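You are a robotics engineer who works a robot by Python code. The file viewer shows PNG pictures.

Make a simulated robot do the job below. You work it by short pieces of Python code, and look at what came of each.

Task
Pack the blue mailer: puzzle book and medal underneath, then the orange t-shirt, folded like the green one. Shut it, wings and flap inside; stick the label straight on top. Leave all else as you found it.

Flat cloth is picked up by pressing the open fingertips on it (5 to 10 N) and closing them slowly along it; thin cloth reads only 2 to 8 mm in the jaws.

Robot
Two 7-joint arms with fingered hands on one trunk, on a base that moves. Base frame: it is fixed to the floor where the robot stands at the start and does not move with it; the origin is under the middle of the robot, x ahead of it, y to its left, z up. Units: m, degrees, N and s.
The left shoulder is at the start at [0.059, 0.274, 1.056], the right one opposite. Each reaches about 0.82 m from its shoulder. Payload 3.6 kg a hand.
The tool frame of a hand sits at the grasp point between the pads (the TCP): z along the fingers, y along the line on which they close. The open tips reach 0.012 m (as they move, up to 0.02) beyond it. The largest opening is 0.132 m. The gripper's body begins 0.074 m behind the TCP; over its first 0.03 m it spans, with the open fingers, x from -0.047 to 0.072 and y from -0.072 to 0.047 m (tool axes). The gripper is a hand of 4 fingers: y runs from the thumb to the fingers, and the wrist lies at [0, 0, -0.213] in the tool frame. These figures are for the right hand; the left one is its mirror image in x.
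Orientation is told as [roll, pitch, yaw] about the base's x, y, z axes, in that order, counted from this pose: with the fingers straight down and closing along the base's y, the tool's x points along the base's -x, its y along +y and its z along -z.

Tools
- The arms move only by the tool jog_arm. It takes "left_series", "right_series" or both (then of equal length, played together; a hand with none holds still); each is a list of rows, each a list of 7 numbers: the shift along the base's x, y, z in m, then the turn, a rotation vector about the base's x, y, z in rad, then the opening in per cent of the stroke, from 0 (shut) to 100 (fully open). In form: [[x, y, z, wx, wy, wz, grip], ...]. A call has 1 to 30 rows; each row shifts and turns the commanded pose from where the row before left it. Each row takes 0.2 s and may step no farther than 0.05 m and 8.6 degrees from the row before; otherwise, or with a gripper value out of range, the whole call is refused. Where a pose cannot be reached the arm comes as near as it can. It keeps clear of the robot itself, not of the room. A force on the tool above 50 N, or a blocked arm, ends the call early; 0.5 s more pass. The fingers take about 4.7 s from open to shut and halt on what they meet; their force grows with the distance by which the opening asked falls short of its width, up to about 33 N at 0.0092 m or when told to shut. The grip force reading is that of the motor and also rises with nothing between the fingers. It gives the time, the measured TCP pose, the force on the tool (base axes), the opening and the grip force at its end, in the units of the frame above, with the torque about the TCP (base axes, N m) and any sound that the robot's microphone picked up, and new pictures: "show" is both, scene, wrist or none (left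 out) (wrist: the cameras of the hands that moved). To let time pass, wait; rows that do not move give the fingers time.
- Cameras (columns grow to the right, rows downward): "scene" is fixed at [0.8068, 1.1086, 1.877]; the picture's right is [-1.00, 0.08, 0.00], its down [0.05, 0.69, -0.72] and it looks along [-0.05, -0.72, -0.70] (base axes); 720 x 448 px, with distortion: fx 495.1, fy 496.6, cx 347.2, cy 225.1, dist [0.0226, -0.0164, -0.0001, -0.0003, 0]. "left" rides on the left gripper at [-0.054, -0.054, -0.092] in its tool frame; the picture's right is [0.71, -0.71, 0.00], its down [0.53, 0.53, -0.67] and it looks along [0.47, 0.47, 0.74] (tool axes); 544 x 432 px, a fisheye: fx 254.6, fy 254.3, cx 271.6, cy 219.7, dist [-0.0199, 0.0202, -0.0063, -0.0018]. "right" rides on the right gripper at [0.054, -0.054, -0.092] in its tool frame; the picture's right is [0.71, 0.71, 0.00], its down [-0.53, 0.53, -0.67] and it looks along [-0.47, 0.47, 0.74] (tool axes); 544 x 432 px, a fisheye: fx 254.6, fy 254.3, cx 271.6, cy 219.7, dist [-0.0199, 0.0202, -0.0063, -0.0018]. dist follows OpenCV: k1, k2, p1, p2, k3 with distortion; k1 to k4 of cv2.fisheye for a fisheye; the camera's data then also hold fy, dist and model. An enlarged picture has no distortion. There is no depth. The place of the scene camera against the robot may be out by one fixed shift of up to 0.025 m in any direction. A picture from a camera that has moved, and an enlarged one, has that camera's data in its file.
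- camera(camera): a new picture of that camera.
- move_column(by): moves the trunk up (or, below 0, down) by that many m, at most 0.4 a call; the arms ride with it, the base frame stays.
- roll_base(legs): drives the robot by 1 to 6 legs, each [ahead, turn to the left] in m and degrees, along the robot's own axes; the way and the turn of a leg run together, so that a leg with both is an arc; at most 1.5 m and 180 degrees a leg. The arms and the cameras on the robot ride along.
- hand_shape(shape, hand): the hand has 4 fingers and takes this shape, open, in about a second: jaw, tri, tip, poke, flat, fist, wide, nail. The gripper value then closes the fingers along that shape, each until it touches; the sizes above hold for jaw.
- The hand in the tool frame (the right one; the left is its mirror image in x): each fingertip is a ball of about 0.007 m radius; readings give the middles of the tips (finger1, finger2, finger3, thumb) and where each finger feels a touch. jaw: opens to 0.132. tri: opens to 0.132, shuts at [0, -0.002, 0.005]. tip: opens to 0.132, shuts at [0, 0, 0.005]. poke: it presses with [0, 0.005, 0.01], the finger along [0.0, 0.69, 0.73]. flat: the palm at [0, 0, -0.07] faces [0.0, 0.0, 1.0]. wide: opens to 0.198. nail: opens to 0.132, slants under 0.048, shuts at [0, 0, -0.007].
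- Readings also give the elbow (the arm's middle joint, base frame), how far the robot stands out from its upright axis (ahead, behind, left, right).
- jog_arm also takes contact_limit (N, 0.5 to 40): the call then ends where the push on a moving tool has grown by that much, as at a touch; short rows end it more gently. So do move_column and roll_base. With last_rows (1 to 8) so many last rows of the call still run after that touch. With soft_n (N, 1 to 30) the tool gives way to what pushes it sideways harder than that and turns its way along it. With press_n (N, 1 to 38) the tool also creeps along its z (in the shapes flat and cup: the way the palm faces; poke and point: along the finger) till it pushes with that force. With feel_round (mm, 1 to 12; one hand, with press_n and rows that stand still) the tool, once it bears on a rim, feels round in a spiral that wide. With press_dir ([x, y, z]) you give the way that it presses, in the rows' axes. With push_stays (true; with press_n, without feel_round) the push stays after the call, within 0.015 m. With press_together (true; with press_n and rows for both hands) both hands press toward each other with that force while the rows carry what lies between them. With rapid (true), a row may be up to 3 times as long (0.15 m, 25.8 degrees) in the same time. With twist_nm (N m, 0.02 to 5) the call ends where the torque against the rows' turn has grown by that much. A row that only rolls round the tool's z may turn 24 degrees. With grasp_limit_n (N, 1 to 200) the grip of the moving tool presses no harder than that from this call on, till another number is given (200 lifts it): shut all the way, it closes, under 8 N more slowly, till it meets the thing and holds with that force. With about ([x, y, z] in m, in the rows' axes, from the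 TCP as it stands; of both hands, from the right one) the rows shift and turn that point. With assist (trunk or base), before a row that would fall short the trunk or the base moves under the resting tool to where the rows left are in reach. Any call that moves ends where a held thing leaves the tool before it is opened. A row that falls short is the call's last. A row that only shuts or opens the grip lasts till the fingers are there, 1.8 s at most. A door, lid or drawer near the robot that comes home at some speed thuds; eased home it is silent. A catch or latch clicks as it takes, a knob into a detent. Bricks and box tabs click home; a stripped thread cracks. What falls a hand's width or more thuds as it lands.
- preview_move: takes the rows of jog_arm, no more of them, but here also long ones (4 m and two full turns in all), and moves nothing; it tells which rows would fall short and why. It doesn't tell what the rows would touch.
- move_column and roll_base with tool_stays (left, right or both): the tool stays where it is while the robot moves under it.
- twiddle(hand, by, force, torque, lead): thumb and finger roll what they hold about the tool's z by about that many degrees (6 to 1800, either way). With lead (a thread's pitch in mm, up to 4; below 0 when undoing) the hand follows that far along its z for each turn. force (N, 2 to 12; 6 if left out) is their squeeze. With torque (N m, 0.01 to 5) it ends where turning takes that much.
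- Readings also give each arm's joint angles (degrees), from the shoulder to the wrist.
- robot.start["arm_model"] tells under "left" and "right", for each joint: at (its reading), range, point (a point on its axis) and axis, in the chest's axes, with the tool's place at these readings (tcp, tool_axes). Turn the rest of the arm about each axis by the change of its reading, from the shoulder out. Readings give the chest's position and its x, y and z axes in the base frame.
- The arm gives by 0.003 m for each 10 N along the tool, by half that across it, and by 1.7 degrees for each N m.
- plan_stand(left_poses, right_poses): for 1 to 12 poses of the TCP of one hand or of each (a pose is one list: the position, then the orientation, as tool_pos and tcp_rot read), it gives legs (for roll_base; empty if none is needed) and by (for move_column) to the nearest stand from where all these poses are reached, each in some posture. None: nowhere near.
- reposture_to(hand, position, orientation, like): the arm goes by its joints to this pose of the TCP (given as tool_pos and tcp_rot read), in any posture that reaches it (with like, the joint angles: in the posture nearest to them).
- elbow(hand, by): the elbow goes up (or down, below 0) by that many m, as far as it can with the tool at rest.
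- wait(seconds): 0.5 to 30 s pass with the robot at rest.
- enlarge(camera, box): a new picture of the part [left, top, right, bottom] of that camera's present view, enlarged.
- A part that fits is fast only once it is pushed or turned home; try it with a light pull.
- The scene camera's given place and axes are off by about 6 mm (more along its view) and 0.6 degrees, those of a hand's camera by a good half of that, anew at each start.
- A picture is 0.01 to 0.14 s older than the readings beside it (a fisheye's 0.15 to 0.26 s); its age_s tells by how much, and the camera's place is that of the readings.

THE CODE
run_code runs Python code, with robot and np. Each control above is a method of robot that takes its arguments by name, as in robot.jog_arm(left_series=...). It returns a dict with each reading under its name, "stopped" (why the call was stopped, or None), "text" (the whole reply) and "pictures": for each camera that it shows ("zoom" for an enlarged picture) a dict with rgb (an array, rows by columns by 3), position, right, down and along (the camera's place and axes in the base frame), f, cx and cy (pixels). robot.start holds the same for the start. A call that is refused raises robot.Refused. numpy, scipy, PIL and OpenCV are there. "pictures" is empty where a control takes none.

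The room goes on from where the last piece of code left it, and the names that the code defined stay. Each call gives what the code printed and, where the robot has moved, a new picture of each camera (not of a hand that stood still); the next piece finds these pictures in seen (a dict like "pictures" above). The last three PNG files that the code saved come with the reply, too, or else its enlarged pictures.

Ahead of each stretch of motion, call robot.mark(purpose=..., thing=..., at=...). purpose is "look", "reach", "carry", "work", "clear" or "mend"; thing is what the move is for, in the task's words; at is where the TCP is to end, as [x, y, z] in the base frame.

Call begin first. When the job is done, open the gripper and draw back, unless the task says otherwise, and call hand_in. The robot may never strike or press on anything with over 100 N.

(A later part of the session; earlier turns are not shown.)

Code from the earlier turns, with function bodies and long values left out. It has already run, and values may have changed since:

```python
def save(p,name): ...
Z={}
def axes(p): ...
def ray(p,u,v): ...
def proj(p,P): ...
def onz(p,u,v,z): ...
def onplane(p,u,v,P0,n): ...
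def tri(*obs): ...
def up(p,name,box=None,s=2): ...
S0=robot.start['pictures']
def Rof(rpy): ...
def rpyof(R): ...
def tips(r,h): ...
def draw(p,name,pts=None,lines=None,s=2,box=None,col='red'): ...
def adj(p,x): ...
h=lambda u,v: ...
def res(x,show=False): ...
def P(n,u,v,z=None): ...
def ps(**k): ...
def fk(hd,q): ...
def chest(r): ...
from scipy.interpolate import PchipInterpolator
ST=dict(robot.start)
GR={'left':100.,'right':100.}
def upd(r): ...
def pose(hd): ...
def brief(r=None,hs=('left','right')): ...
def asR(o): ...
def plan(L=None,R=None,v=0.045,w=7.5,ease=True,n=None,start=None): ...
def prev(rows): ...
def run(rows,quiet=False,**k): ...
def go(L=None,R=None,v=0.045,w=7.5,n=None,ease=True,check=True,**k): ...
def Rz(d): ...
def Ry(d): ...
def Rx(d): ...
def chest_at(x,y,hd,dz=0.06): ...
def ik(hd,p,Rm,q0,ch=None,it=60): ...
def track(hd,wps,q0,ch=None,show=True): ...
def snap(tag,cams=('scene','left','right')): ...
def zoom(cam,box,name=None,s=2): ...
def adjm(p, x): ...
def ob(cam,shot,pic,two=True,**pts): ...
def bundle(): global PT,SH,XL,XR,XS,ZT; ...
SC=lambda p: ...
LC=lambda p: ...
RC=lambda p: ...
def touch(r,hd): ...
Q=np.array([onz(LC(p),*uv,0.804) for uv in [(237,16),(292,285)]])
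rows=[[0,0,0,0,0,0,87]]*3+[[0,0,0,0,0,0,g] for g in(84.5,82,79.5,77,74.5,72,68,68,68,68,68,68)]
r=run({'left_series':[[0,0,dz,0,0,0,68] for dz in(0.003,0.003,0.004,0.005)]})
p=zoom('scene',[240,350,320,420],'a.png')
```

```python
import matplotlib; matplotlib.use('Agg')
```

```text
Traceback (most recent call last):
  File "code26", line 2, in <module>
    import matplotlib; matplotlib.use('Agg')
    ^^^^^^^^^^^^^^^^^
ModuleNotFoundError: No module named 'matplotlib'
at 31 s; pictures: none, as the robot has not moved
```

```python
ZT=0.803
DISP=np.array([P('label',*uv,0.873) for uv in [(165,92),(406,68),(450,316),(188,343)]]); print('disp top',DISP)
print('disp bottom',P('label',196,421),P('label',441,394))
st=np.array([P('medal',*uv,0.808) for uv in [(221,240),(464,265),(345,357),(245,318),(435,328)]]); print(st)
A=np.c_[2*st[:,:2],np.ones(len(st))]; s_=np.linalg.lstsq(A,(st[:,:2]**2).sum(1),rcond=None)[0]; print('stand',s_[:2],np.sqrt(s_[2]+s_[:2]@s_[:2]))
md=np.array([P('medal',*uv,0.8275) for uv in [(234,195),(465,208),(340,100),(360,297)]]); print('medal',md,np.linalg.norm(md[0]-md[1]))
SHIRT=np.array([P('orange',*uv,0.805) for uv in [(516,53),(612,286),(337,324),(359,353),(270,422),(174,327),(117,263),(108,180),(141,113),(194,33),(286,53),(277,80),(516,53)]]); print(SHIRT[:,:2].round(3).tolist())
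for uv in [(803,170),(1057,866),(900,440),(975,640),(800,879)]: print('table',onz(SC(S0['scene']),*h(*uv),ZT))
p0,_=pose('left')
for t in [(0.395,0.36,0.805),(0.62,0.35,0.815),(0.62,0.458,0.83),(0.875,0.713,0.805)]:
    print(t,robot.preview_move(left_series=[list(np.array(t)-p0)+[0,0,0,80]])['text'].split('\n')[0])
ps(left_poses=[[0.395,0.36,0.805,0,0,0],[0.62,0.35,0.815,0,0,0],[0.75,0.42,0.815,0,0,0]])
print(ST['trunk travel left (down, up)'])
```

```text
disp top [[0.8104 0.5297 0.873 ]
 [0.7024 0.5264 0.873 ]
 [0.6987 0.6423 0.873 ]
 [0.8074 0.6451 0.873 ]]
disp bottom [0.8054 0.6472 0.803 ] [0.699  0.6439 0.803 ]
[[0.6482 0.4521 0.808 ]
 [0.5904 0.4638 0.808 ]
 [0.6234 0.4864 0.808 ]
 [0.6457 0.474  0.808 ]
 [0.6006 0.4804 0.808 ]]
stand [0.6197 0.4578] 0.02961233438939649
medal [[0.6463 0.4521 0.8275]
 [0.5915 0.4602 0.8275]
 [0.6164 0.4274 0.8275]
 [0.6208 0.4823 0.8275]] 0.05544840846621984
[[0.499, -0.084], [0.47, 0.246], [0.727, 0.269], [0.71, 0.303], [0.793, 0.37], [0.873, 0.261], [0.925, 0.181], [0.935, 0.071], [0.903, -0.023], [0.845, -0.146], [0.747, -0.104], [0.759, -0.062], [0.499, -0.084]]
table [ 0.4343 -0.8204  0.803 ]
table [0.3983 0.6868 0.803 ]
table [0.4158 0.0244 0.803 ]
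table [0.4041 0.3969 0.803 ]
table [0.6746 0.6791 0.803 ]
(0.395, 0.36, 0.805) left hand would fall short: row 1 (row 1: joint 2, 4 at its end (1 is at the shoulder); short by 0.231 m and 0.0 degrees; the last pose is in reach with the trunk moved by 0.1 m; with assist the robot looks for a place from which the rows are in reach)
(0.62, 0.35, 0.815) left hand would fall short: row 1 (row 1: joint 4 at its end (1 is at the shoulder); short by 0.055 m and 0.0 degrees; the last pose is in reach with the trunk moved by 0.05 m; with assist the robot looks for a place from which the rows are in reach)
(0.62, 0.458, 0.83) every row is in reach
(0.875, 0.713, 0.805) left hand would fall short: row 1 (row 1: the arm is stretched; short by 0.024 m and 0.0 degrees; no clear posture reaches the last pose from here; it does with the tool turned by [30.0, 0.0, 0.0] degrees about the base axes; with assist the robot looks for a place from which the rows are in reach)
{'legs': [], 'by': 0.2} legs: []
by: 0.2
[-0.367, 0.308]
at 31 s; pictures: scene
```

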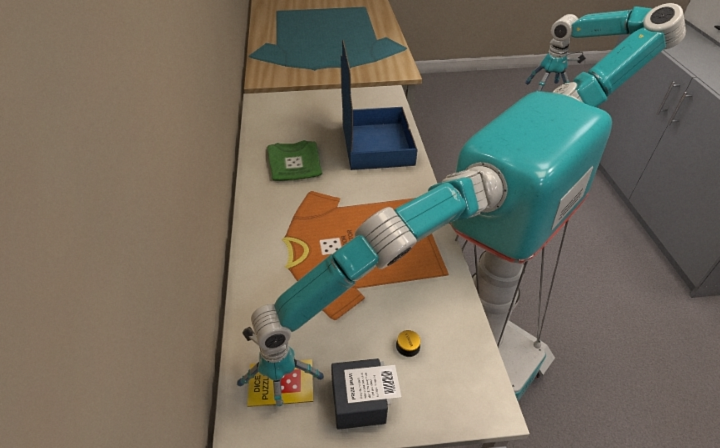

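```python
D3=snap('afterslip',('left','scene')); p=LC(D3['left'])
up(D3['left'],'a.png')
Z['edge']=zoom('left',[0,150,260,400],'b.png')
Z['edges']=zoom('scene',[200,400,540,448],'c.png')
for uv in [(29,217),(60,240),(290,345),(441,347)]: print(onz(p,*uv,ZT))
```

```text
[1.0621 0.6925 0.803 ]
[1.0254 0.6926 0.803 ]
[0.7525 0.6791 0.803 ]
[0.4502 0.5497 0.803 ]
at 31 s; pictures: a.png, b.png, c.png
```

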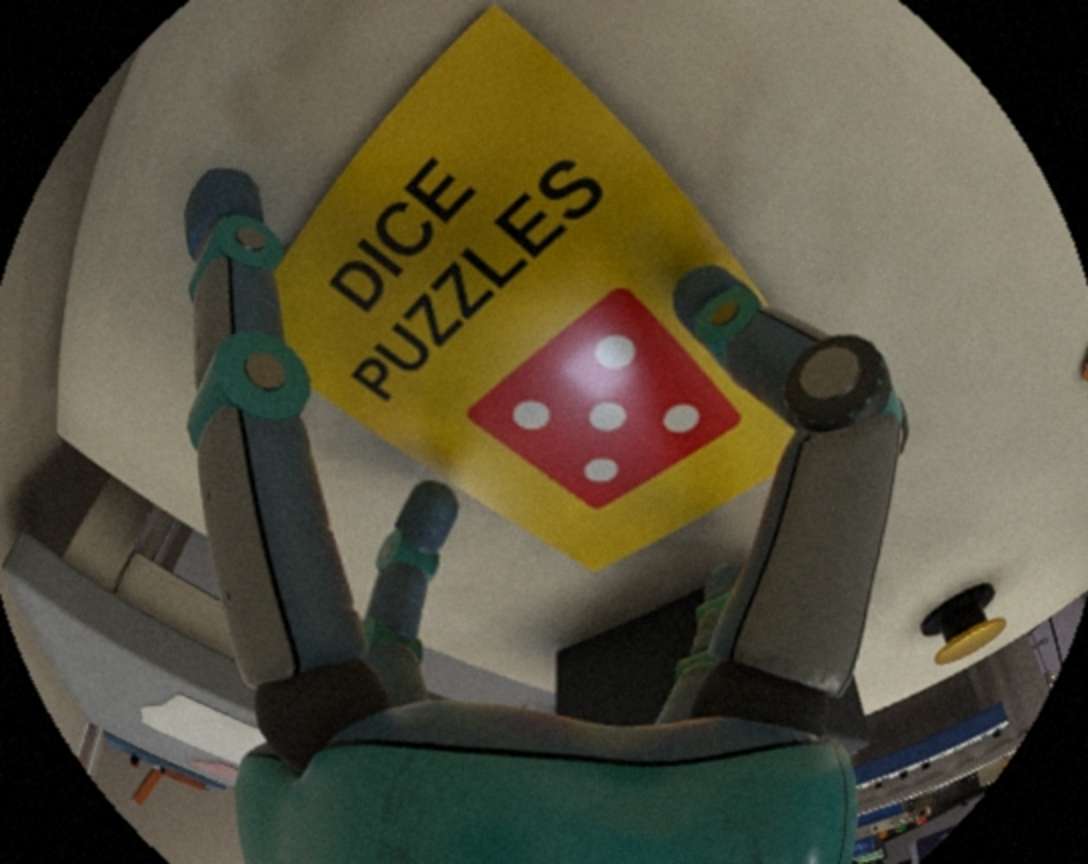

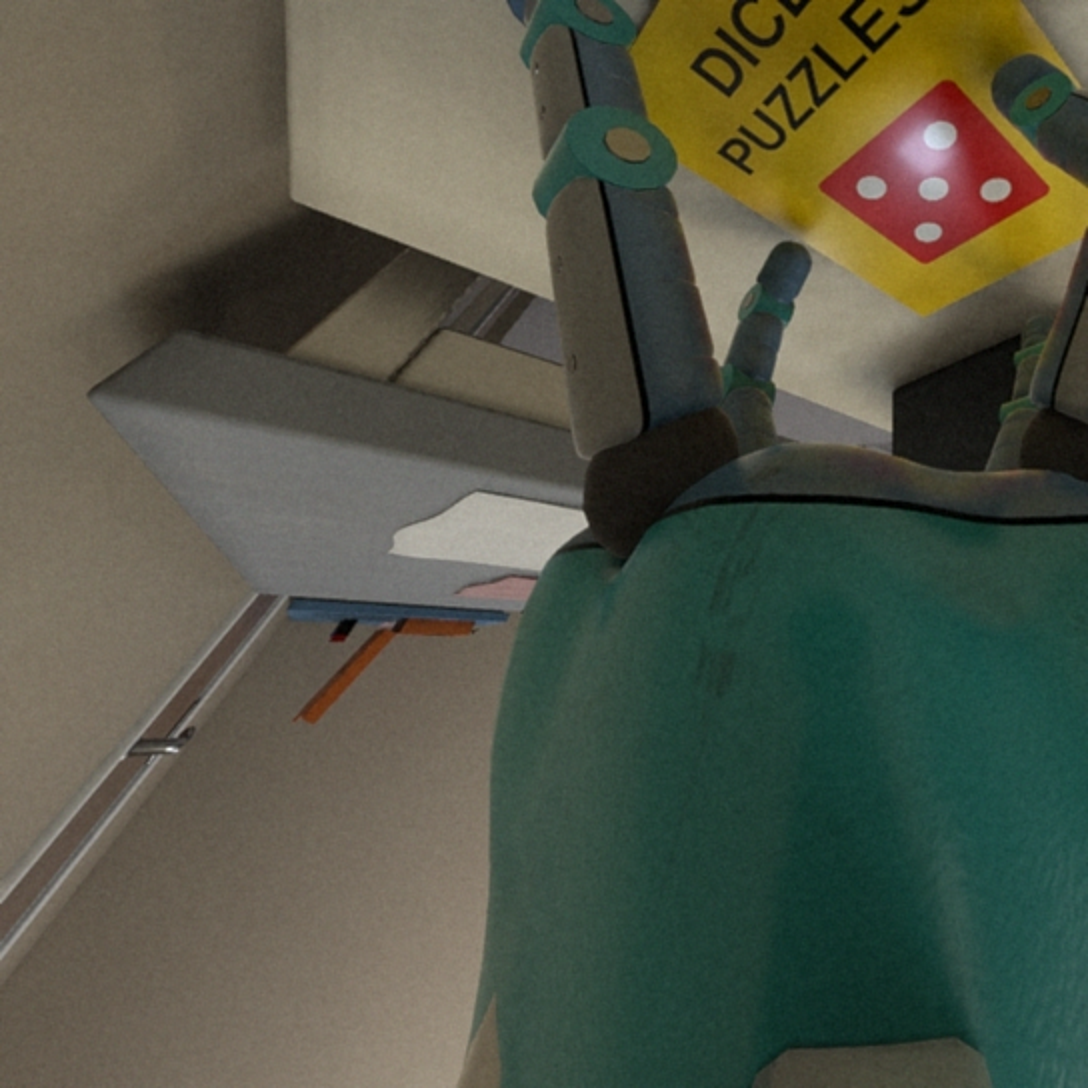

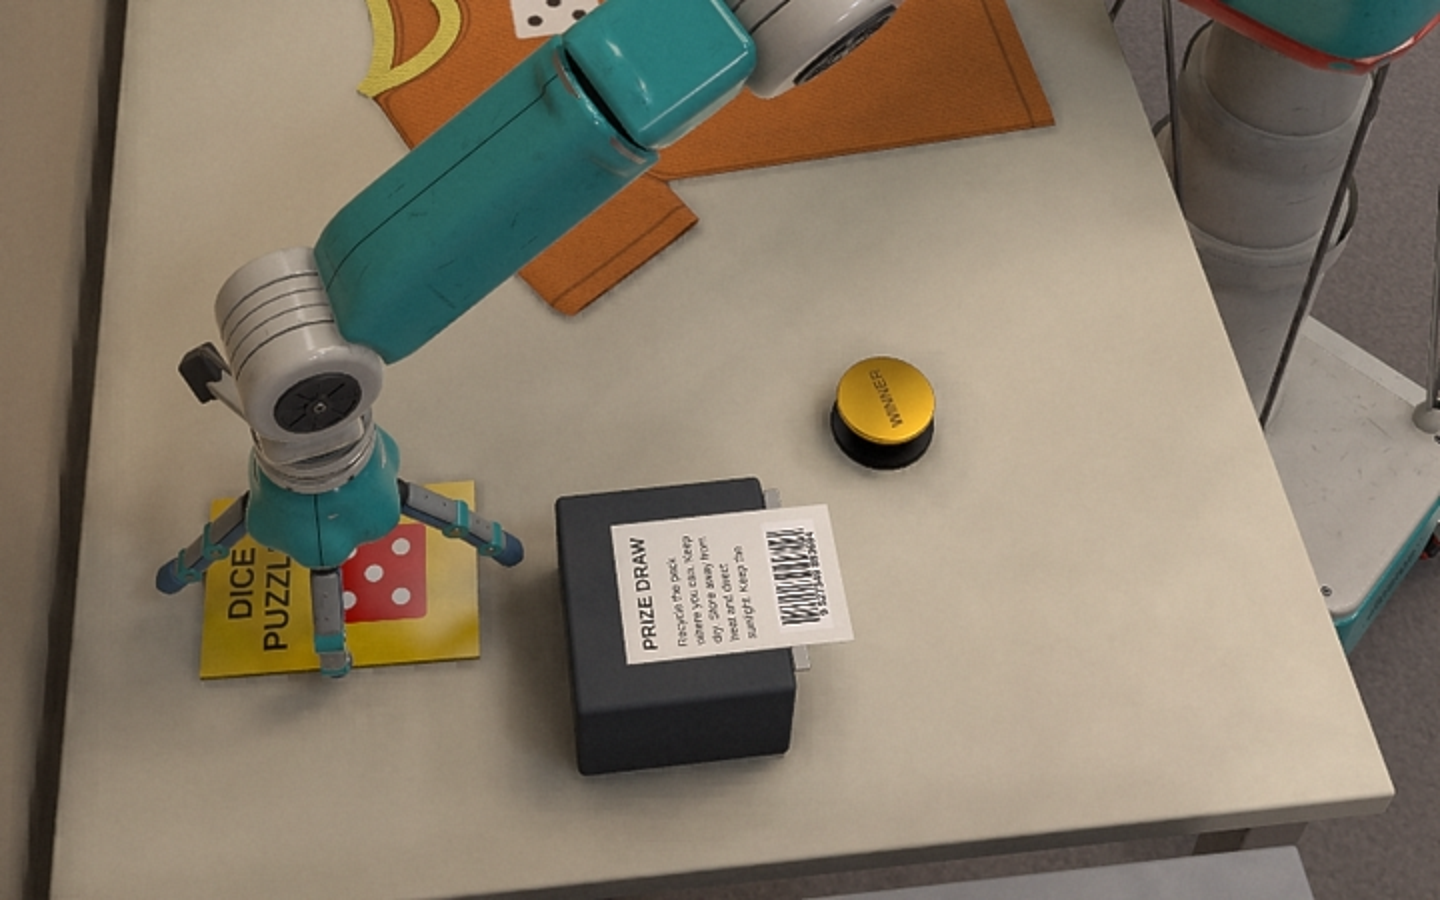

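```python
from scipy.optimize import minimize
def dense(poly,st=0.004):
    return np.vstack([np.linspace(a,b,int(np.linalg.norm(np.array(b)-a)/st)+2) for a,b in zip(poly[:-1],poly[1:])])
OB_disp=dense(np.array([[0.8104,0.5297],[0.7024,0.5264],[0.6987,0.6423],[0.8074,0.6451],[0.8104,0.5297]]))
OB_st=np.array([[0.6197+0.03*np.cos(a),0.4578+0.03*np.sin(a)] for a in np.linspace(0,6.28,40)])
OB_sh=dense(SHIRT[:,:2])
def clear(x,y,th,off=0.02):
    Rm=Rz(th)[:2,:2]; out=[]
    for O in(OB_disp,OB_st,OB_sh):
        q=np.abs((O-[x,y])@Rm)-[0.074,0.0525]; d=np.linalg.norm(np.maximum(q,0),axis=1)+np.minimum(q.max(1),0); out.append(d.min())
    F=np.array([[off+0.096,0],[off-0.096,0]])@Rm.T+[x,y]
    out.append(min(np.linalg.norm(np.vstack([OB_disp,OB_st])-f,axis=1).min() for f in F)-0.008)
    return np.array(out)
for x in (0.88,0.85,0.82,0.79,0.76,0.73,0.70,0.67,0.64,0.61,0.58,0.55,0.5):
    best=max((clear(x,y,th).min(),y,th) for y in np.arange(0.32,0.50,0.003) for th in range(-10,50,3) if y<0.36+max(0,x-0.6)*0.6)
    print(x,np.round(best,3))
p=LC(D3['left']); Q=np.array([onz(p,*h(*uv),0.805) for uv in [(495,3),(597,571)]]); print(Q,Q.mean(0))
p=SC(Z['edges']); Q=np.array([onz(p,*h(*uv),0.8065) for uv in [(213,500),(473,481),(479,655),(200,676)]]); print(Q,Q.mean(0))
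```

```text
0.88 [ 0.047  0.458 44.   ]
0.85 [ 0.027  0.455 47.   ]
0.82 [0.026 0.452 5.   ]
0.79 [0.026 0.449 2.   ]
0.76 [0.026 0.449 2.   ]
0.73 [ 0.02   0.413 38.   ]
0.7 [ 0.02   0.392 41.   ]
0.67 [ 0.019  0.368 38.   ]
0.64 [ 0.017  0.356 26.   ]
0.61 [ 0.027  0.347 -1.   ]
0.58 [0.03  0.341 5.   ]
0.55 [0.031 0.338 5.   ]
0.5 [0.043 0.347 5.   ]
[[1.0018 0.4773 0.805 ]
 [0.8558 0.5805 0.805 ]] [0.9288 0.5289 0.805 ]
[[1.0018 0.4769 0.8065]
 [0.8562 0.4766 0.8065]
 [0.8558 0.5803 0.8065]
 [1.0024 0.5801 0.8065]] [0.929  0.5285 0.8065]
at 31 s; pictures: none, as the robot has not moved
```

```python
WP=np.array([[0.929,0.5287,0],[0.905,0.482,6],[0.865,0.462,8],[0.82,0.452,8],[0.78,0.444,16],[0.735,0.416,32],[0.70,0.391,37],[0.67,0.369,33],[0.64,0.355,23],[0.605,0.345,11],[0.55,0.342,4],[0.48,0.352,1.4],[0.43,0.365,1.4]])
tt=np.r_[0,np.cumsum(np.linalg.norm(np.diff(WP[:,:2],axis=0),axis=1))]; PATH=PchipInterpolator(tt,WP)
C_=np.array([clear(*PATH(s)) for s in np.linspace(0,tt[-1],120)]); print(C_.min(0),tt)
def hp(w,z=0.812,off=0.02): return (np.r_[w[:2]+Rz(w[2])[:2,0]*off,z],(0,0,w[2]))
c,C=chest(ST)
q=track('left',[hp(w) for w in WP[:4]],ST['left_joint angles'])
for dz in(0.1,0.2):
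    ch=(c+[-0.004,0.004,dz],Rz(-47.2)@Ry(1)); q,e,el=ik('left',*hp(WP[3]),q,ch); print(q,e,el)
track('left',[hp(w) for w in WP[4:]]+[((0.395,0.365,0.805),(0,0,1.4)),((0.55,0.3,0.9),(0,0,-20)),((0.6,0.0,0.93),(0,0,-60))],q,ch)
```

```text
[0.0126 0.0131 0.0135 0.034 ] [0.     0.0525 0.0972 0.1433 0.1841 0.2371 0.2801 0.3173 0.3504 0.3868 0.4419 0.5126 0.5643]
left [0.949  0.5287 0.812 ] [0. 0. 0.] q [  55.  107. -118.   56.  -28.   56. -108.] err 0.0001 elbow [0.71 0.44 1.16]
left [0.9249 0.4841 0.812 ] [0. 0. 6.] q [  61.  114. -114.   74.  -45.   51.  -86.] err 0.0 elbow [0.69 0.45 1.19]
left [0.8848 0.4648 0.812 ] [0. 0. 8.] q [  61.  121. -111.   88.  -54.   47.  -74.] err 0.0 elbow [0.66 0.47 1.21]
left [0.8398 0.4548 0.812 ] [0. 0. 8.] q [  58.  128. -110.  101.  -60.   43.  -67.] err 0.0 elbow [0.63 0.48 1.23]
[  56.0885  110.0445 -124.6392   92.3812  -50.1928   26.4752  -72.809 ] 1.3548724426647331e-05 [0.693  0.4559 1.2744]
[  37.989    91.7105 -118.7679   78.4625  -21.9378   17.4138  -93.6918] 1.5332769604140556e-05 [0.7323 0.4215 1.2916]
left [0.7992 0.4495 0.812 ] [ 0.  0. 16.] q [  42.   94. -125.   88.  -23.    9.  -85.] err 0.0 elbow [0.73 0.42 1.3 ]
left [0.752  0.4266 0.812 ] [ 0.  0. 32.] q [  52.   93. -139.  100.  -19.   -2.  -71.] err 0.0001 elbow [0.74 0.41 1.31]
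left [0.716 0.403 0.812] [ 0.  0. 37.] q [  56.   92. -145.  108.  -13.  -11.  -70.] err 0.0001 elbow [0.74 0.4  1.31]
left [0.6868 0.3799 0.812 ] [ 0.  0. 33.] q [  57.   89. -146.  115.  -10.  -18.  -76.] err 0.0001 elbow [0.75 0.4  1.31]
left [0.6584 0.3628 0.812 ] [ 0.  0. 23.] q [  56.   87. -146.  120.  -10.  -25.  -84.] err 0.0002 elbow [0.75 0.39 1.3 ]
left [0.6246 0.3488 0.812 ] [ 0.  0. 11.] q [  54.   83. -146.  125.  -11.  -33.  -93.] err 0.0002 elbow [0.76 0.38 1.28]
left [0.57   0.3434 0.812 ] [0. 0. 4.] q [  48.   77. -146.  130.  -16.  -46.  -95.] err 0.0 elbow [0.76 0.36 1.24]
left [0.5    0.3525 0.812 ] [0. 0. 1.] q [  38.   67. -146.  134.  -21.  -62.  -92.] err 0.0 elbow [0.74 0.36 1.18]
left [0.45   0.3655 0.812 ] [0. 0. 1.] q [  29.   59. -145.  134.  -24.  -73.  -89.] err 0.0 elbow [0.72 0.36 1.14]
left [0.395 0.365 0.805] [0. 0. 1.] q [  22.   47. -144.  131.  -22.  -83.  -87.] err 0.0 elbow [0.68 0.34 1.08]
left [0.55 0.3  0.9 ] [  0.   0. -20.] q [  58.   89. -146.  143.   -3.  -54. -136.] err 0.0698 elbow [0.75 0.39 1.31]
left [0.6  0.   0.93] [  0.   0. -60.] q [ 112.   30. -146.  126.   61.  -22. -160.] err 0.0791 elbow [0.69 0.04 1.42]
at 31 s; pictures: none, as the robot has not moved
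```

```python
robot.mark(purpose='carry',thing='puzzle book',at=[0.84,0.455,0.813])
GR['left']=66
r=go(L=[((0.945,0.530,0.820),(0,0,0),54),((0.949,0.5287,0.8135),(0,0,0),47)],n=6,check=False,quiet=True)
r=run({'left_series':[[0,0,0,0,0,0,47]]*3},press_n=4,grasp_limit_n=200)
p0,_=pose('left'); zc=p0[2]
rows=plan(L=[hp(w,zc) for w in WP[1:3]],v=0.012)
r=run(rows,press_n=4)
def bookpose(uvs,p): return np.array([onz(p,*uv,0.8065) for uv in uvs])
Z['t']=zoom('scene',[230,320,350,420],'a.png')
```

```text
t 33.8 stopped: None base [0.2395, 0.0881, -47.2]
  left [0.9489, 0.5289, 0.814] [-0.1, -0.1, 0.1] F [-0.7, 0.4, 3.7] gap 0.0619 gf 0.0 q [54.5, 107.5, -117.0, 55.8, -28.0, 56.5, -107.8]
  * left_mean force [-0.46, 0.42, 3.24]
  * left_touch [None, [0.0022, 0.0362, 0.0125], None, [0.0018, -0.0403, 0.0118]]
  * right_mean force [0.09, -0.13, -0.18]
  * left joints allow a turn about the tool's z of [60.0, -280.0]
t 36.3 stopped: None base [0.2395, 0.0881, -47.2]
  left [0.8854, 0.4645, 0.8158] [0.2, -0.3, 7.6] F [1.3, 0.8, 5.3] gap 0.0623 gf 0.2 q [56.5, 121.7, -107.6, 88.7, -53.2, 47.2, -74.9]
  * left_touch [None, [0.0017, 0.0379, 0.0134], None, None]
  * left joints allow a turn about the tool's z of [100.0, -250.0]
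at 36 s; pictures: scene, left, a.png
```

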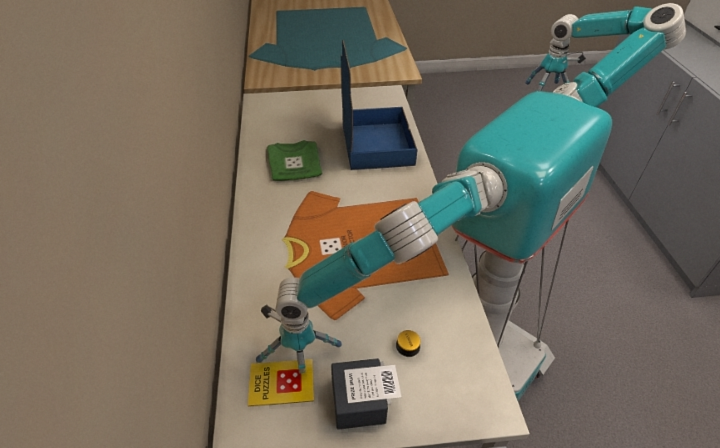

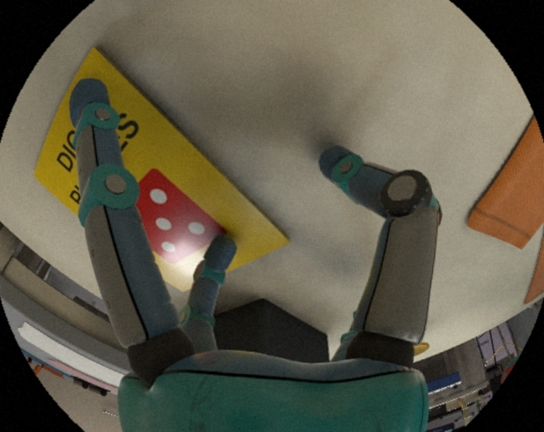

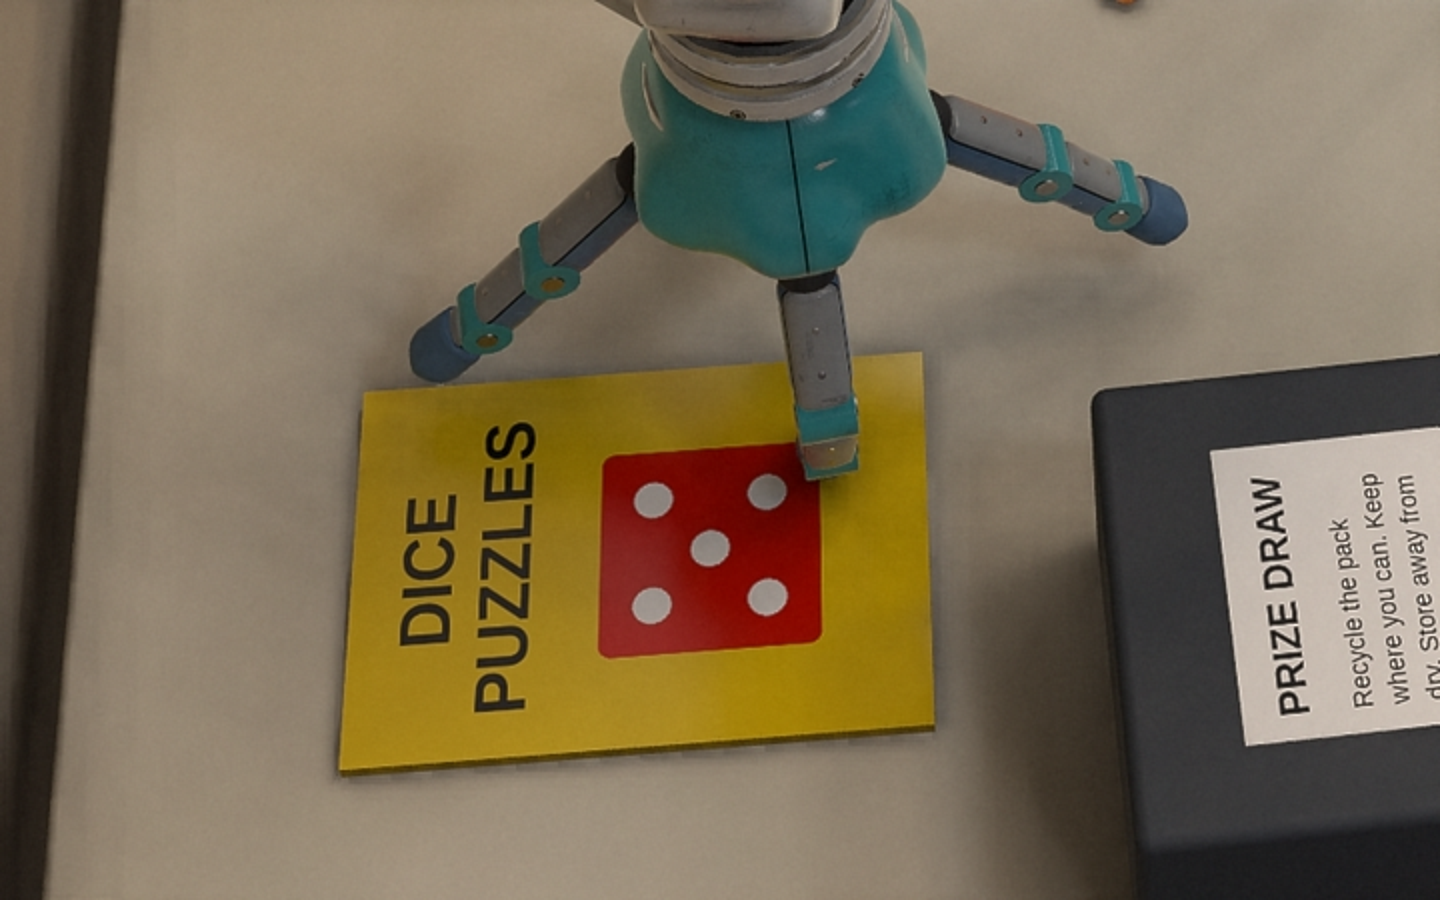

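```python
print(ST['left_fingertips'])
p=SC(Z['t']); Q=np.array([onz(p,*h(*uv),0.8065) for uv in [(364,392),(922,352),(934,725),(340,770)]]); print(Q,Q.mean(0))
def clear2(x,y,th,off=-0.018):
    Rm=Rz(th)[:2,:2]; out=[]
    F=np.array([[off,0.058],[off,-0.058]])@Rm.T+[x,y]; G=np.array([[off+0.096,0],[off-0.096,0]])@Rm.T+[x,y]
    for O,rf in((OB_disp,0.016),(OB_st,0.010),(OB_sh,0.005)):
        q=np.abs((O-[x,y])@Rm)-[0.074,0.0525]; d=np.linalg.norm(np.maximum(q,0),axis=1)+np.minimum(q.max(1),0)
        out.append(min(d.min(),min(np.linalg.norm(O-f,axis=1).min() for f in F)-rf))
    out.append(min(np.linalg.norm(np.vstack([OB_disp,OB_st])-f,axis=1).min() for f in G)-0.008)
    return np.array(out)
for x in (0.85,0.82,0.79,0.76,0.745,0.73,0.715,0.70,0.685,0.67,0.655,0.64,0.61,0.58):
    best=max((clear2(x,y,th).min(),y,th) for y in np.arange(0.32,0.50,0.002) for th in range(-10,50,2) if y<0.36+max(0,x-0.6)*0.6)
    print(x,np.round(best,3))
Z['stand']=zoom('left',[385,320,455,375],'a.png')
```

```text
[[-0.0947, 0.0006, -0.0076], [-0.0002, 0.0382, 0.0047], [0.096, -0.0001, -0.0091], [0.0001, -0.038, 0.0052]]
[[1.0013 0.4758 0.8065]
 [0.8544 0.4758 0.8065]
 [0.8545 0.5801 0.8065]
 [1.0009 0.5801 0.8065]] [0.9278 0.5279 0.8065]
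0.85 [ 0.027  0.456 46.   ]
0.82 [ 0.015  0.444 10.   ]
0.79 [0.015 0.438 0.   ]
0.76 [ 0.022  0.438 16.   ]
0.745 [ 0.014  0.428 34.   ]
0.73 [ 0.016  0.422 42.   ]
0.715 [ 0.013  0.402 30.   ]
0.7 [ 0.009  0.39  48.   ]
0.685 [ 0.012  0.382 48.   ]
0.67 [ 0.016  0.364 36.   ]
0.655 [ 0.017  0.362 32.   ]
0.64 [ 0.017  0.356 26.   ]
0.61 [0.023 0.344 2.   ]
0.58 [ 0.029  0.348 -2.   ]
at 36 s; pictures: a.png
```

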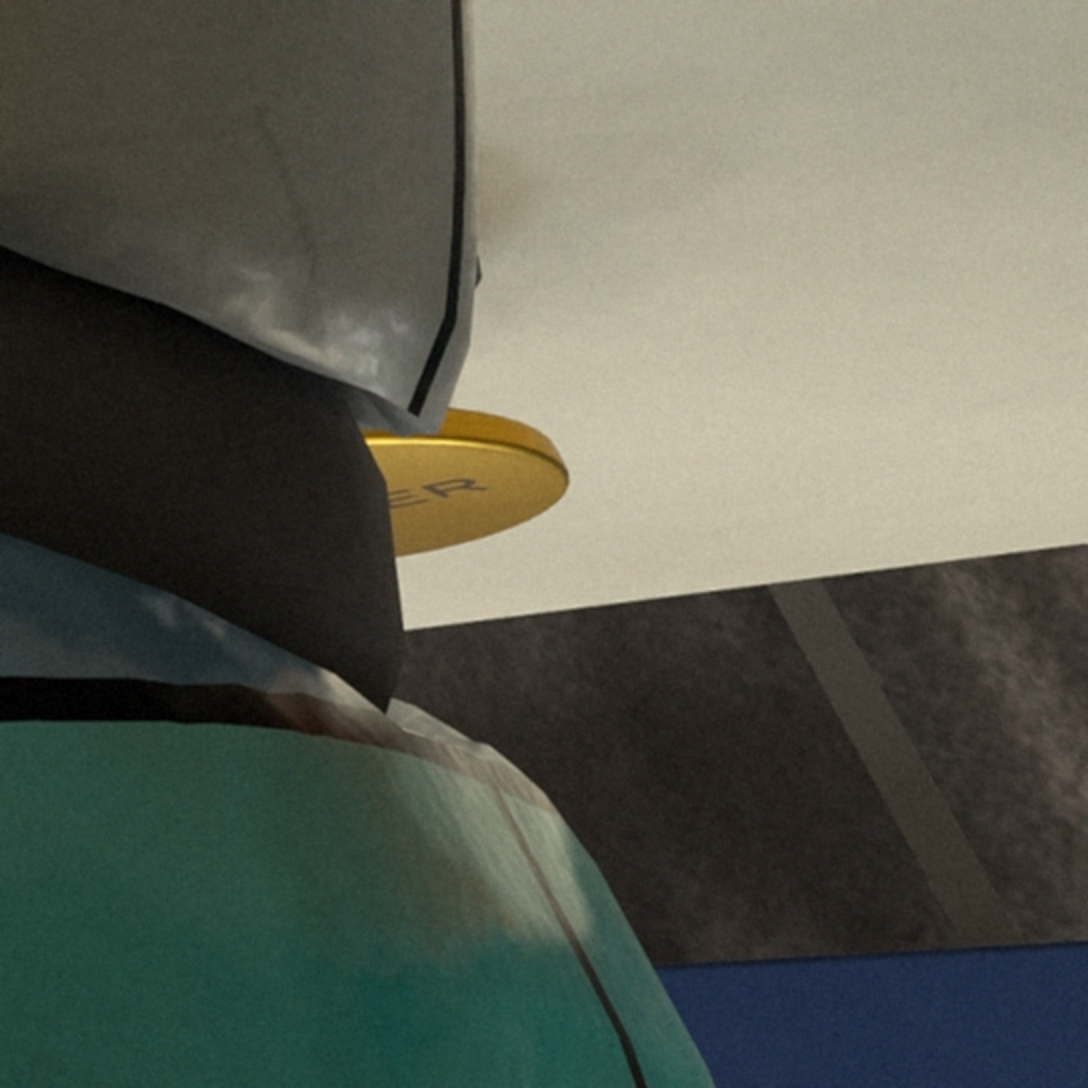

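```python
robot.mark(purpose='mend',thing='puzzle book',at=[0.910,0.528,0.81])
r=go(L=[((0.893,0.485,0.823),(0,0,5),62),((0.906,0.522,0.824),(0,0,1),84),((0.910,0.528,0.820),(0,0,0),88),((0.910,0.528,0.8095),(0,0,0),88)],n=11,check=False,quiet=True)
print(tips(r,'left'))
rows=[[0,0,0,0,0,0,g] for g in(85,82,79,76.5,74,72,72,72)]
r=run({'left_series':rows},press_n=6,grasp_limit_n=4); print(tips(r,'left'))
robot.mark(purpose='carry',thing='puzzle book',at=[0.875,0.455,0.81])
zc=pose('left')[0][2]
r=run(plan(L=[hp(np.array(w),zc,-0.018) for w in [(0.918,0.49,3),(0.895,0.458,6)]],v=0.012),press_n=6); print(tips(r,'left'))
Z['t']=zoom('scene',[230,310,350,410],'a.png')
```

```text
[[1.005  0.5283 0.8162]
 [0.9092 0.5897 0.8033]
 [0.8108 0.5246 0.8227]
 [0.9109 0.4614 0.8049]]
t 41.1 stopped: None base [0.2395, 0.0881, -47.2]
  left [0.9095, 0.5272, 0.8101] [0.0, 0.5, 1.1] F [-2.6, -5.1, 7.3] gap 0.1008 gf 3.9 q [56.8, 114.7, -117.7, 69.3, -34.7, 50.9, -102.2]
  * left_mean force [-0.73, -3.7, 6.26]
  * left_touch [None, [-0.0005, 0.0577, 0.0105], [0.0987, 0.0039, -0.0062], [-0.0006, -0.0531, 0.0075]]
  * right_mean force [-0.07, -0.07, -0.02]
  * left joints allow a turn about the tool's z of [70.0, -270.0]
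[[0.9938 0.5284 0.809 ]
 [0.9084 0.5844 0.8051]
 [0.8171 0.5253 0.8173]
 [0.9111 0.471  0.8048]]
t 43.3 stopped: None base [0.2395, 0.0881, -47.2]
  left [0.8782, 0.4581, 0.8109] [0.0, -0.4, 5.1] F [0.4, 1.4, 7.0] gap 0.1008 gf 4.0 q [54.5, 122.1, -106.3, 91.3, -53.8, 45.2, -75.8]
  * left_touch [None, [0.0019, 0.0562, 0.0091], None, [0.0004, -0.0535, 0.0091]]
  * left joints allow a turn about the tool's z of [100.0, -250.0]
[[0.9605 0.4647 0.8111]
 [0.8731 0.5164 0.8056]
 [0.7938 0.4508 0.8111]
 [0.8829 0.4034 0.8059]]
at 43 s; pictures: scene, left, a.png
```

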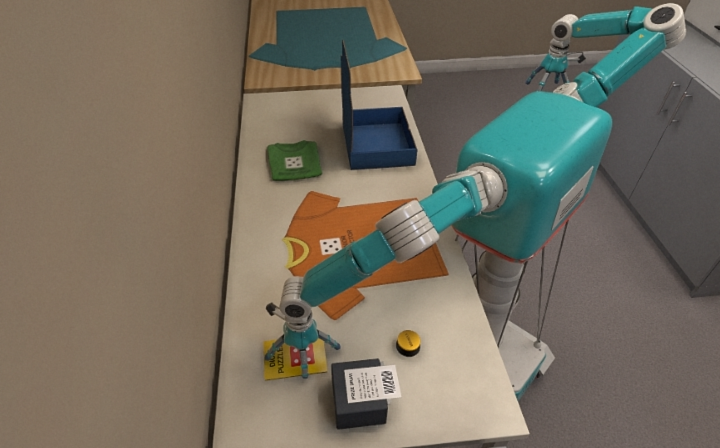

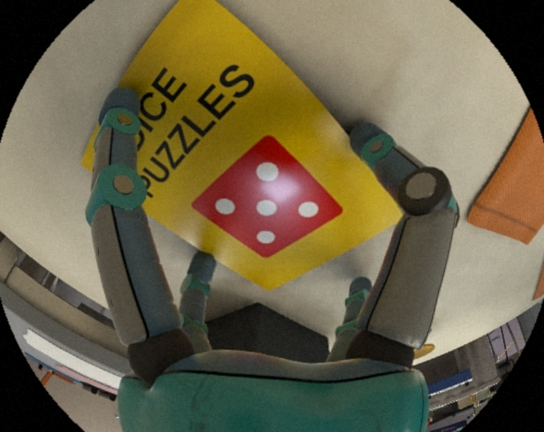

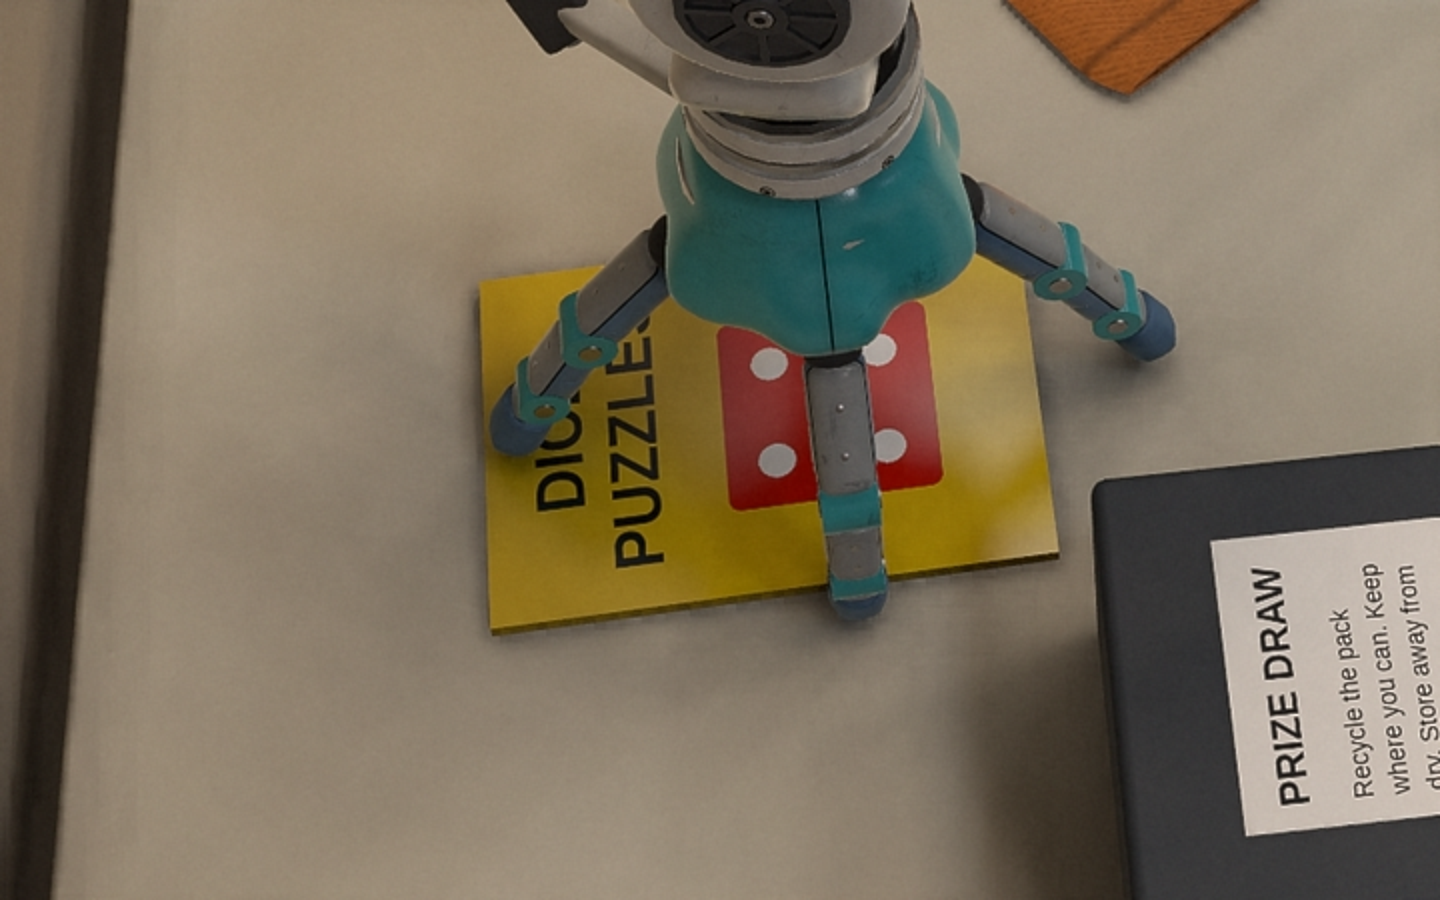

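```python
p=SC(Z['t']); Q=np.array([onz(p,*h(*uv),0.8065) for uv in [(480,282),(491,628),(1058,553)]]); cb=(Q[0]+Q[2])/2; print(cb,np.degrees(np.arctan2(*(Q[1]-Q[2])[1::-1])))
print('disp',onz(p,*h(1211,541),0.8787),PT['lbFR'])
r=upd(robot.move_column(by=0.2,tool_stays='left')); brief(r); print(tips(r,'left'),r['chest position'],r['chest axes'])
```

```text
[0.8968 0.4639 0.8065] 3.711976819296729
disp [0.7829 0.5514 0.8787] [0.7826 0.5515 0.8787]
t 46.9 stopped: None base [0.2395, 0.0881, -47.2]
  left [0.8768, 0.4583, 0.8102] [-0.1, 0.1, 5.4] F [-0.8, 0.4, 5.9] gap 0.1004 gf 3.6 q [33.8, 88.0, -112.3, 66.9, -22.3, 26.1, -96.3]
  right [-0.0023, -0.421, 1.1875] [0.0, 0.0, -47.4] F [0.0, 0.2, 0.2] gap 0.1319 gf 0.1 q [30.4, 146.7, -51.0, 127.4, -49.0, 60.5, 85.3]
  * left_touch [None, [0.0013, 0.0555, 0.01], None, [0.0011, -0.0548, 0.0089]]
[[0.9591 0.4654 0.8097]
 [0.8717 0.5152 0.8051]
 [0.7925 0.4505 0.8111]
 [0.8817 0.4023 0.8048]] [0.2368, 0.0878, 1.2898] [[0.6776, -0.7354, -0.003], [0.7354, 0.6776, 0.0006], [0.0016, -0.0026, 1.0]]
at 47 s; pictures: scene, right
```

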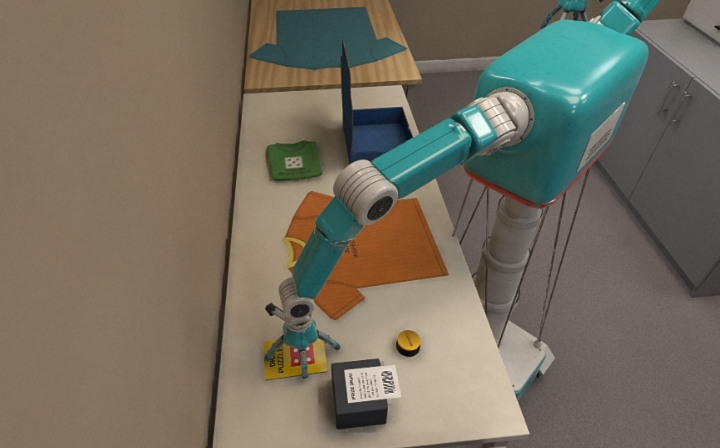

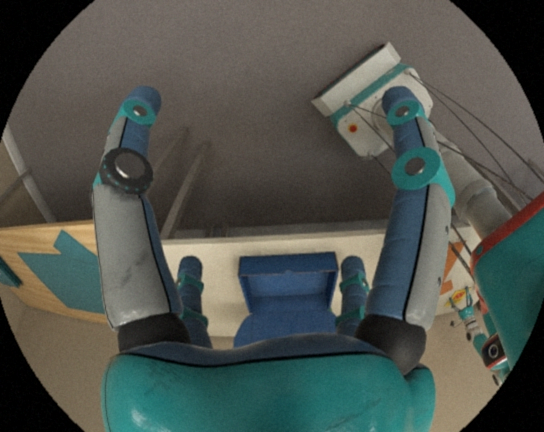

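```python
p0,R_=pose('left'); yaw0=ST['left_tcp_rot'][2]; b0=np.array([0.896,0.463,4.0])
FL=(tips(ST,'left')[:,:2]-b0[:2])@Rz(b0[2])[:2,:2]; TL=(p0[:2]-b0[:2])@Rz(b0[2])[:2,:2]; print(FL,TL)
def clear3(x,y,th):
    Rm=Rz(th)[:2,:2]; out=[]; F=FL@Rm.T+[x,y]
    for O,rf in((OB_disp,0.016),(OB_st,0.011),(OB_sh,0.005)):
        q=np.abs((O-[x,y])@Rm)-[0.074,0.0525]; d=np.linalg.norm(np.maximum(q,0),axis=1)+np.minimum(q.max(1),0)
        out.append(min(d.min(),np.linalg.norm(O[None]-F[:,None],axis=2).min()-rf))
    return np.array(out)
xs=np.array([0.896,0.86,0.82,0.785,0.755,0.725,0.695,0.665,0.635,0.60,0.55,0.49,0.44])
y0=np.array([0.463,0.452,0.445,0.441,0.434,0.413,0.388,0.364,0.352,0.345,0.343,0.352,0.36]); t0=np.array([4,6,8,10,20,32,38,35,25,12,4,1.4,1.4])
def mk(v):
    W=np.c_[xs,np.r_[y0[0],v[:10],y0[-2:]],np.r_[t0[0],v[10:]*300,t0[-2:]]]; return W
def cost(v):
    W=mk(v); f=PchipInterpolator(-W[:,0],W); C=np.array([clear3(*f(s)) for s in -np.linspace(0.89,0.5,70)])
    return np.exp(-C/0.005).sum()+ 3e2*(np.diff(W[:,1],2)**2).sum()*10+1e-3*(np.diff(W[:,2],2)**2).sum()*3
o=minimize(cost,np.r_[y0[1:-2],t0[1:-2]/300],method='BFGS',options=dict(maxiter=40,eps=2e-4)); WP=mk(o.x); print(WP)
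f=PchipInterpolator(-WP[:,0],WP); C=np.array([clear3(*f(s)) for s in -np.linspace(0.89,0.45,140)]); print(C.min(0))
def hp2(w,z): return (np.r_[w[:2]+Rz(w[2])[:2,:2]@TL,z],(0,0,w[2]+yaw0-b0[2]))
prev(plan(L=[hp2(w,p0[2]) for w in WP[1:]],v=0.02))
```

```text
[[ 0.0631 -0.002 ]
 [-0.0206  0.0537]
 [-0.1042 -0.0052]
 [-0.0185 -0.0596]] [-0.0195 -0.0033]
[[ 0.896   0.463   4.    ]
 [ 0.86    0.4546  7.7175]
 [ 0.82    0.4498 11.6077]
 [ 0.785   0.4445 14.4546]
 [ 0.755   0.4294 21.4349]
 [ 0.725   0.4078 29.8824]
 [ 0.695   0.3843 33.8429]
 [ 0.665   0.3651 32.8196]
 [ 0.635   0.3527 24.9809]
 [ 0.6     0.3463 13.979 ]
 [ 0.55    0.3464  5.1244]
 [ 0.49    0.352   1.4   ]
 [ 0.44    0.36    1.4   ]]
[0.0119 0.0083 0.0094]
rows 26 every row is in reach
left fingertips at the last pose, as now bent (base frame): [[0.503, 0.359, 0.808], [0.418, 0.412, 0.803], [0.336, 0.351, 0.809], [0.423, 0.299, 0.803]]
at 47 s; pictures: scene
```

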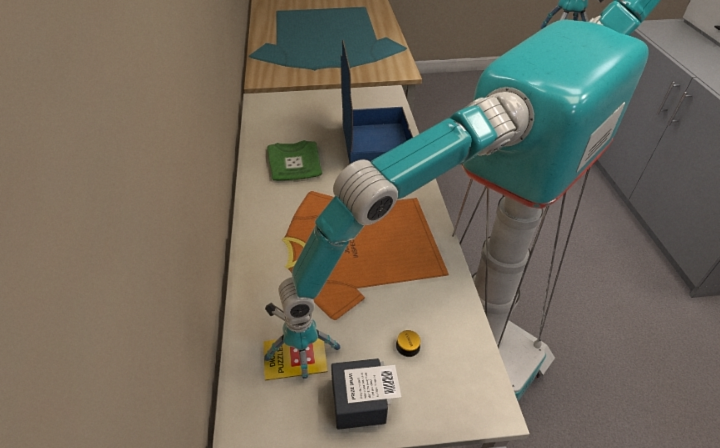

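```python
robot.mark(purpose='carry',thing='puzzle book',at=[0.425,0.357,0.81])
zc=pose('left')[0][2]
r=run(plan(L=[hp2(w,zc) for w in WP[1:6]],v=0.016,w=4),press_n=6); print(tips(r,'left'))
Z['t']=zoom('scene',[290,290,440,390]); 
def rect(w,a=0.074,b=0.0525,z=0.8065): return [np.r_[w[:2]+Rz(w[2])[:2,:2]@[sx*a,sy*b],z] for sx,sy in[(1,1),(1,-1),(-1,-1),(-1,1),(1,1)]]
draw(SC(Z['t']),'a.png',lines=[rect(WP[5])])
```

```text
t 49.9 stopped: None base [0.2395, 0.0881, -47.2]
  left [0.7111, 0.3964, 0.8121] [0.1, -0.6, 30.7] F [1.0, 2.4, 7.8] gap 0.1004 gf 4.0 q [59.1, 89.8, -148.7, 109.8, -12.9, -13.0, -74.7]
  * left_touch [None, [0.0019, 0.0565, 0.0092], None, [0.003, -0.0548, 0.0088]]
  * left joints allow a turn about the tool's z of [90.0, -360.0]
[[0.7825 0.438  0.8126]
 [0.6822 0.4457 0.8072]
 [0.6382 0.3533 0.812 ]
 [0.7395 0.3479 0.8065]]
at 50 s; pictures: scene, left, a.png
```

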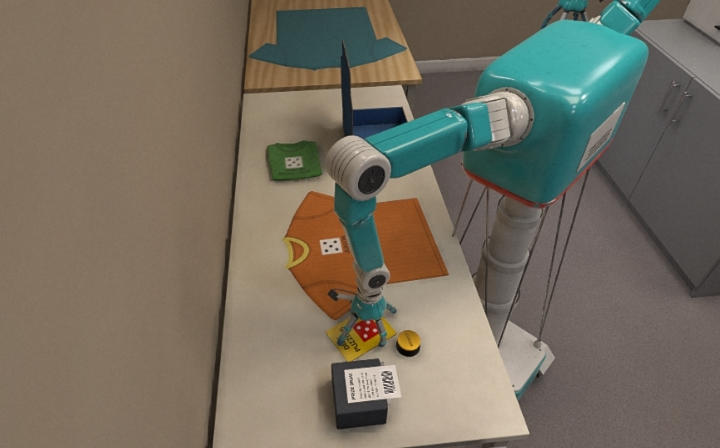

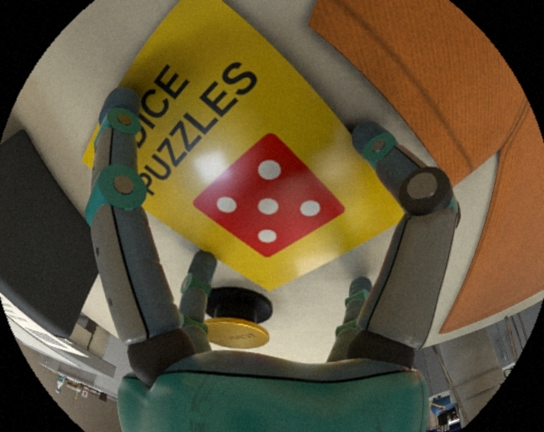

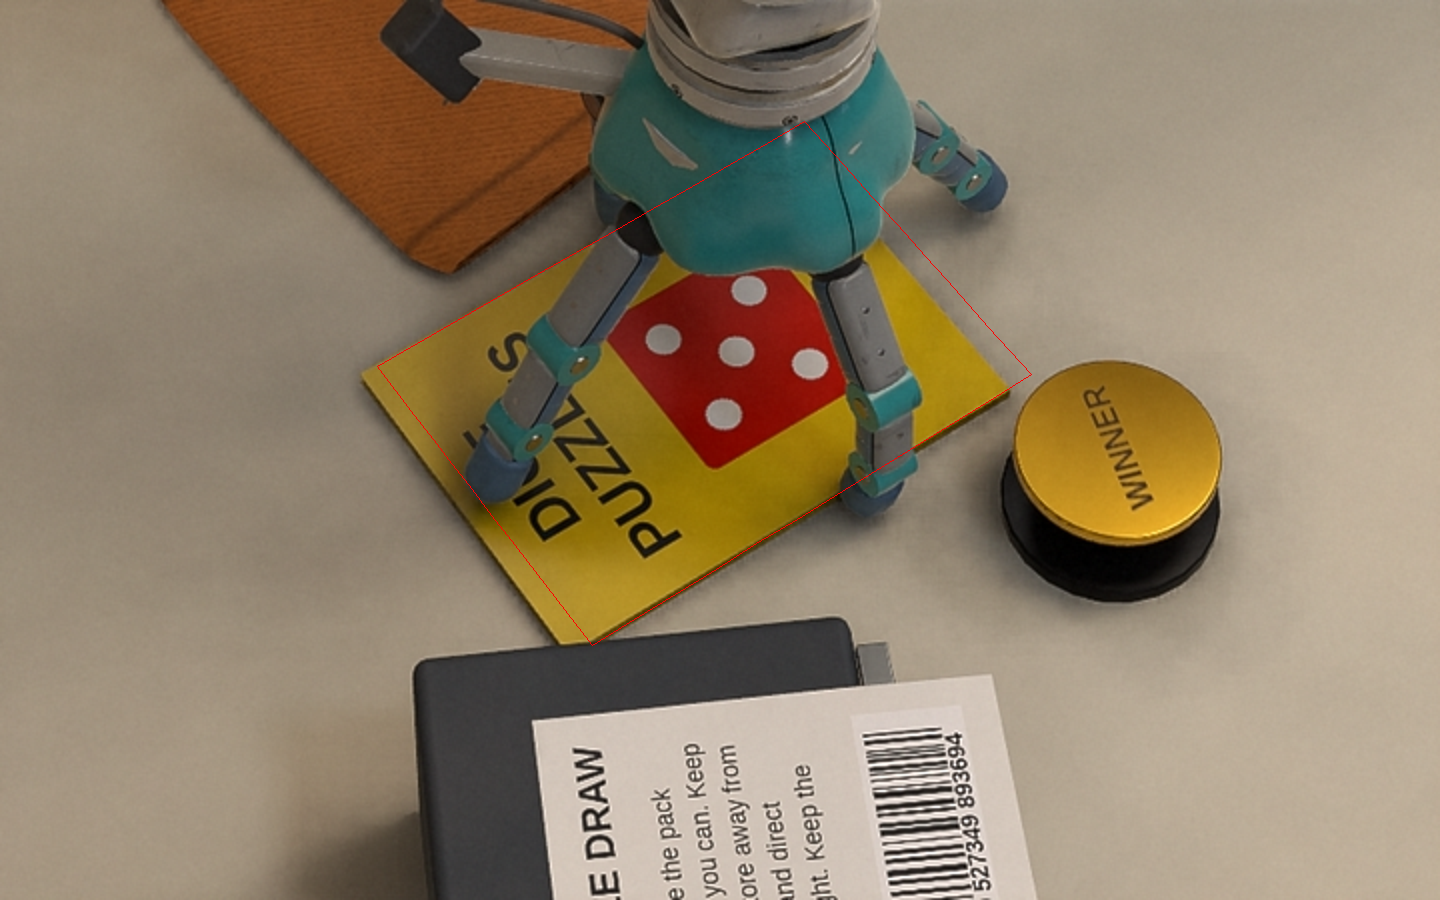

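```python
zc=pose('left')[0][2]
rows=plan(L=[hp2(w,zc) for w in WP[6:]],v=0.018,w=4); 
if prev(rows): r=run(rows,press_n=6); print(tips(r,'left'))
Z['t']=zoom('scene',[410,260,540,360]); 
draw(SC(Z['t']),'a.png',lines=[rect(WP[-1])])
```

```text
rows 20 every row is in reach
left fingertips at the last pose, as now bent (base frame): [[0.502, 0.358, 0.81], [0.416, 0.411, 0.805], [0.334, 0.349, 0.812], [0.422, 0.298, 0.805]]
t 54.4 stopped: None base [0.2395, 0.0881, -47.2]
  left [0.4198, 0.354, 0.8143] [0.0, 0.2, 3.4] F [2.1, -0.3, 6.8] gap 0.1004 gf 4.2 q [24.7, 54.2, -142.1, 135.0, -21.1, -79.1, -89.0]
  * left_touch [None, [0.0009, 0.0544, 0.0103], None, [0.0015, -0.0557, 0.0084]]
  * left joints allow a turn about the tool's z of [80.0, -350.0]
[[0.5023 0.3582 0.8136]
 [0.4162 0.4114 0.8085]
 [0.3352 0.3492 0.8154]
 [0.4227 0.2979 0.8088]]
at 54 s; pictures: scene, left, a.png
```

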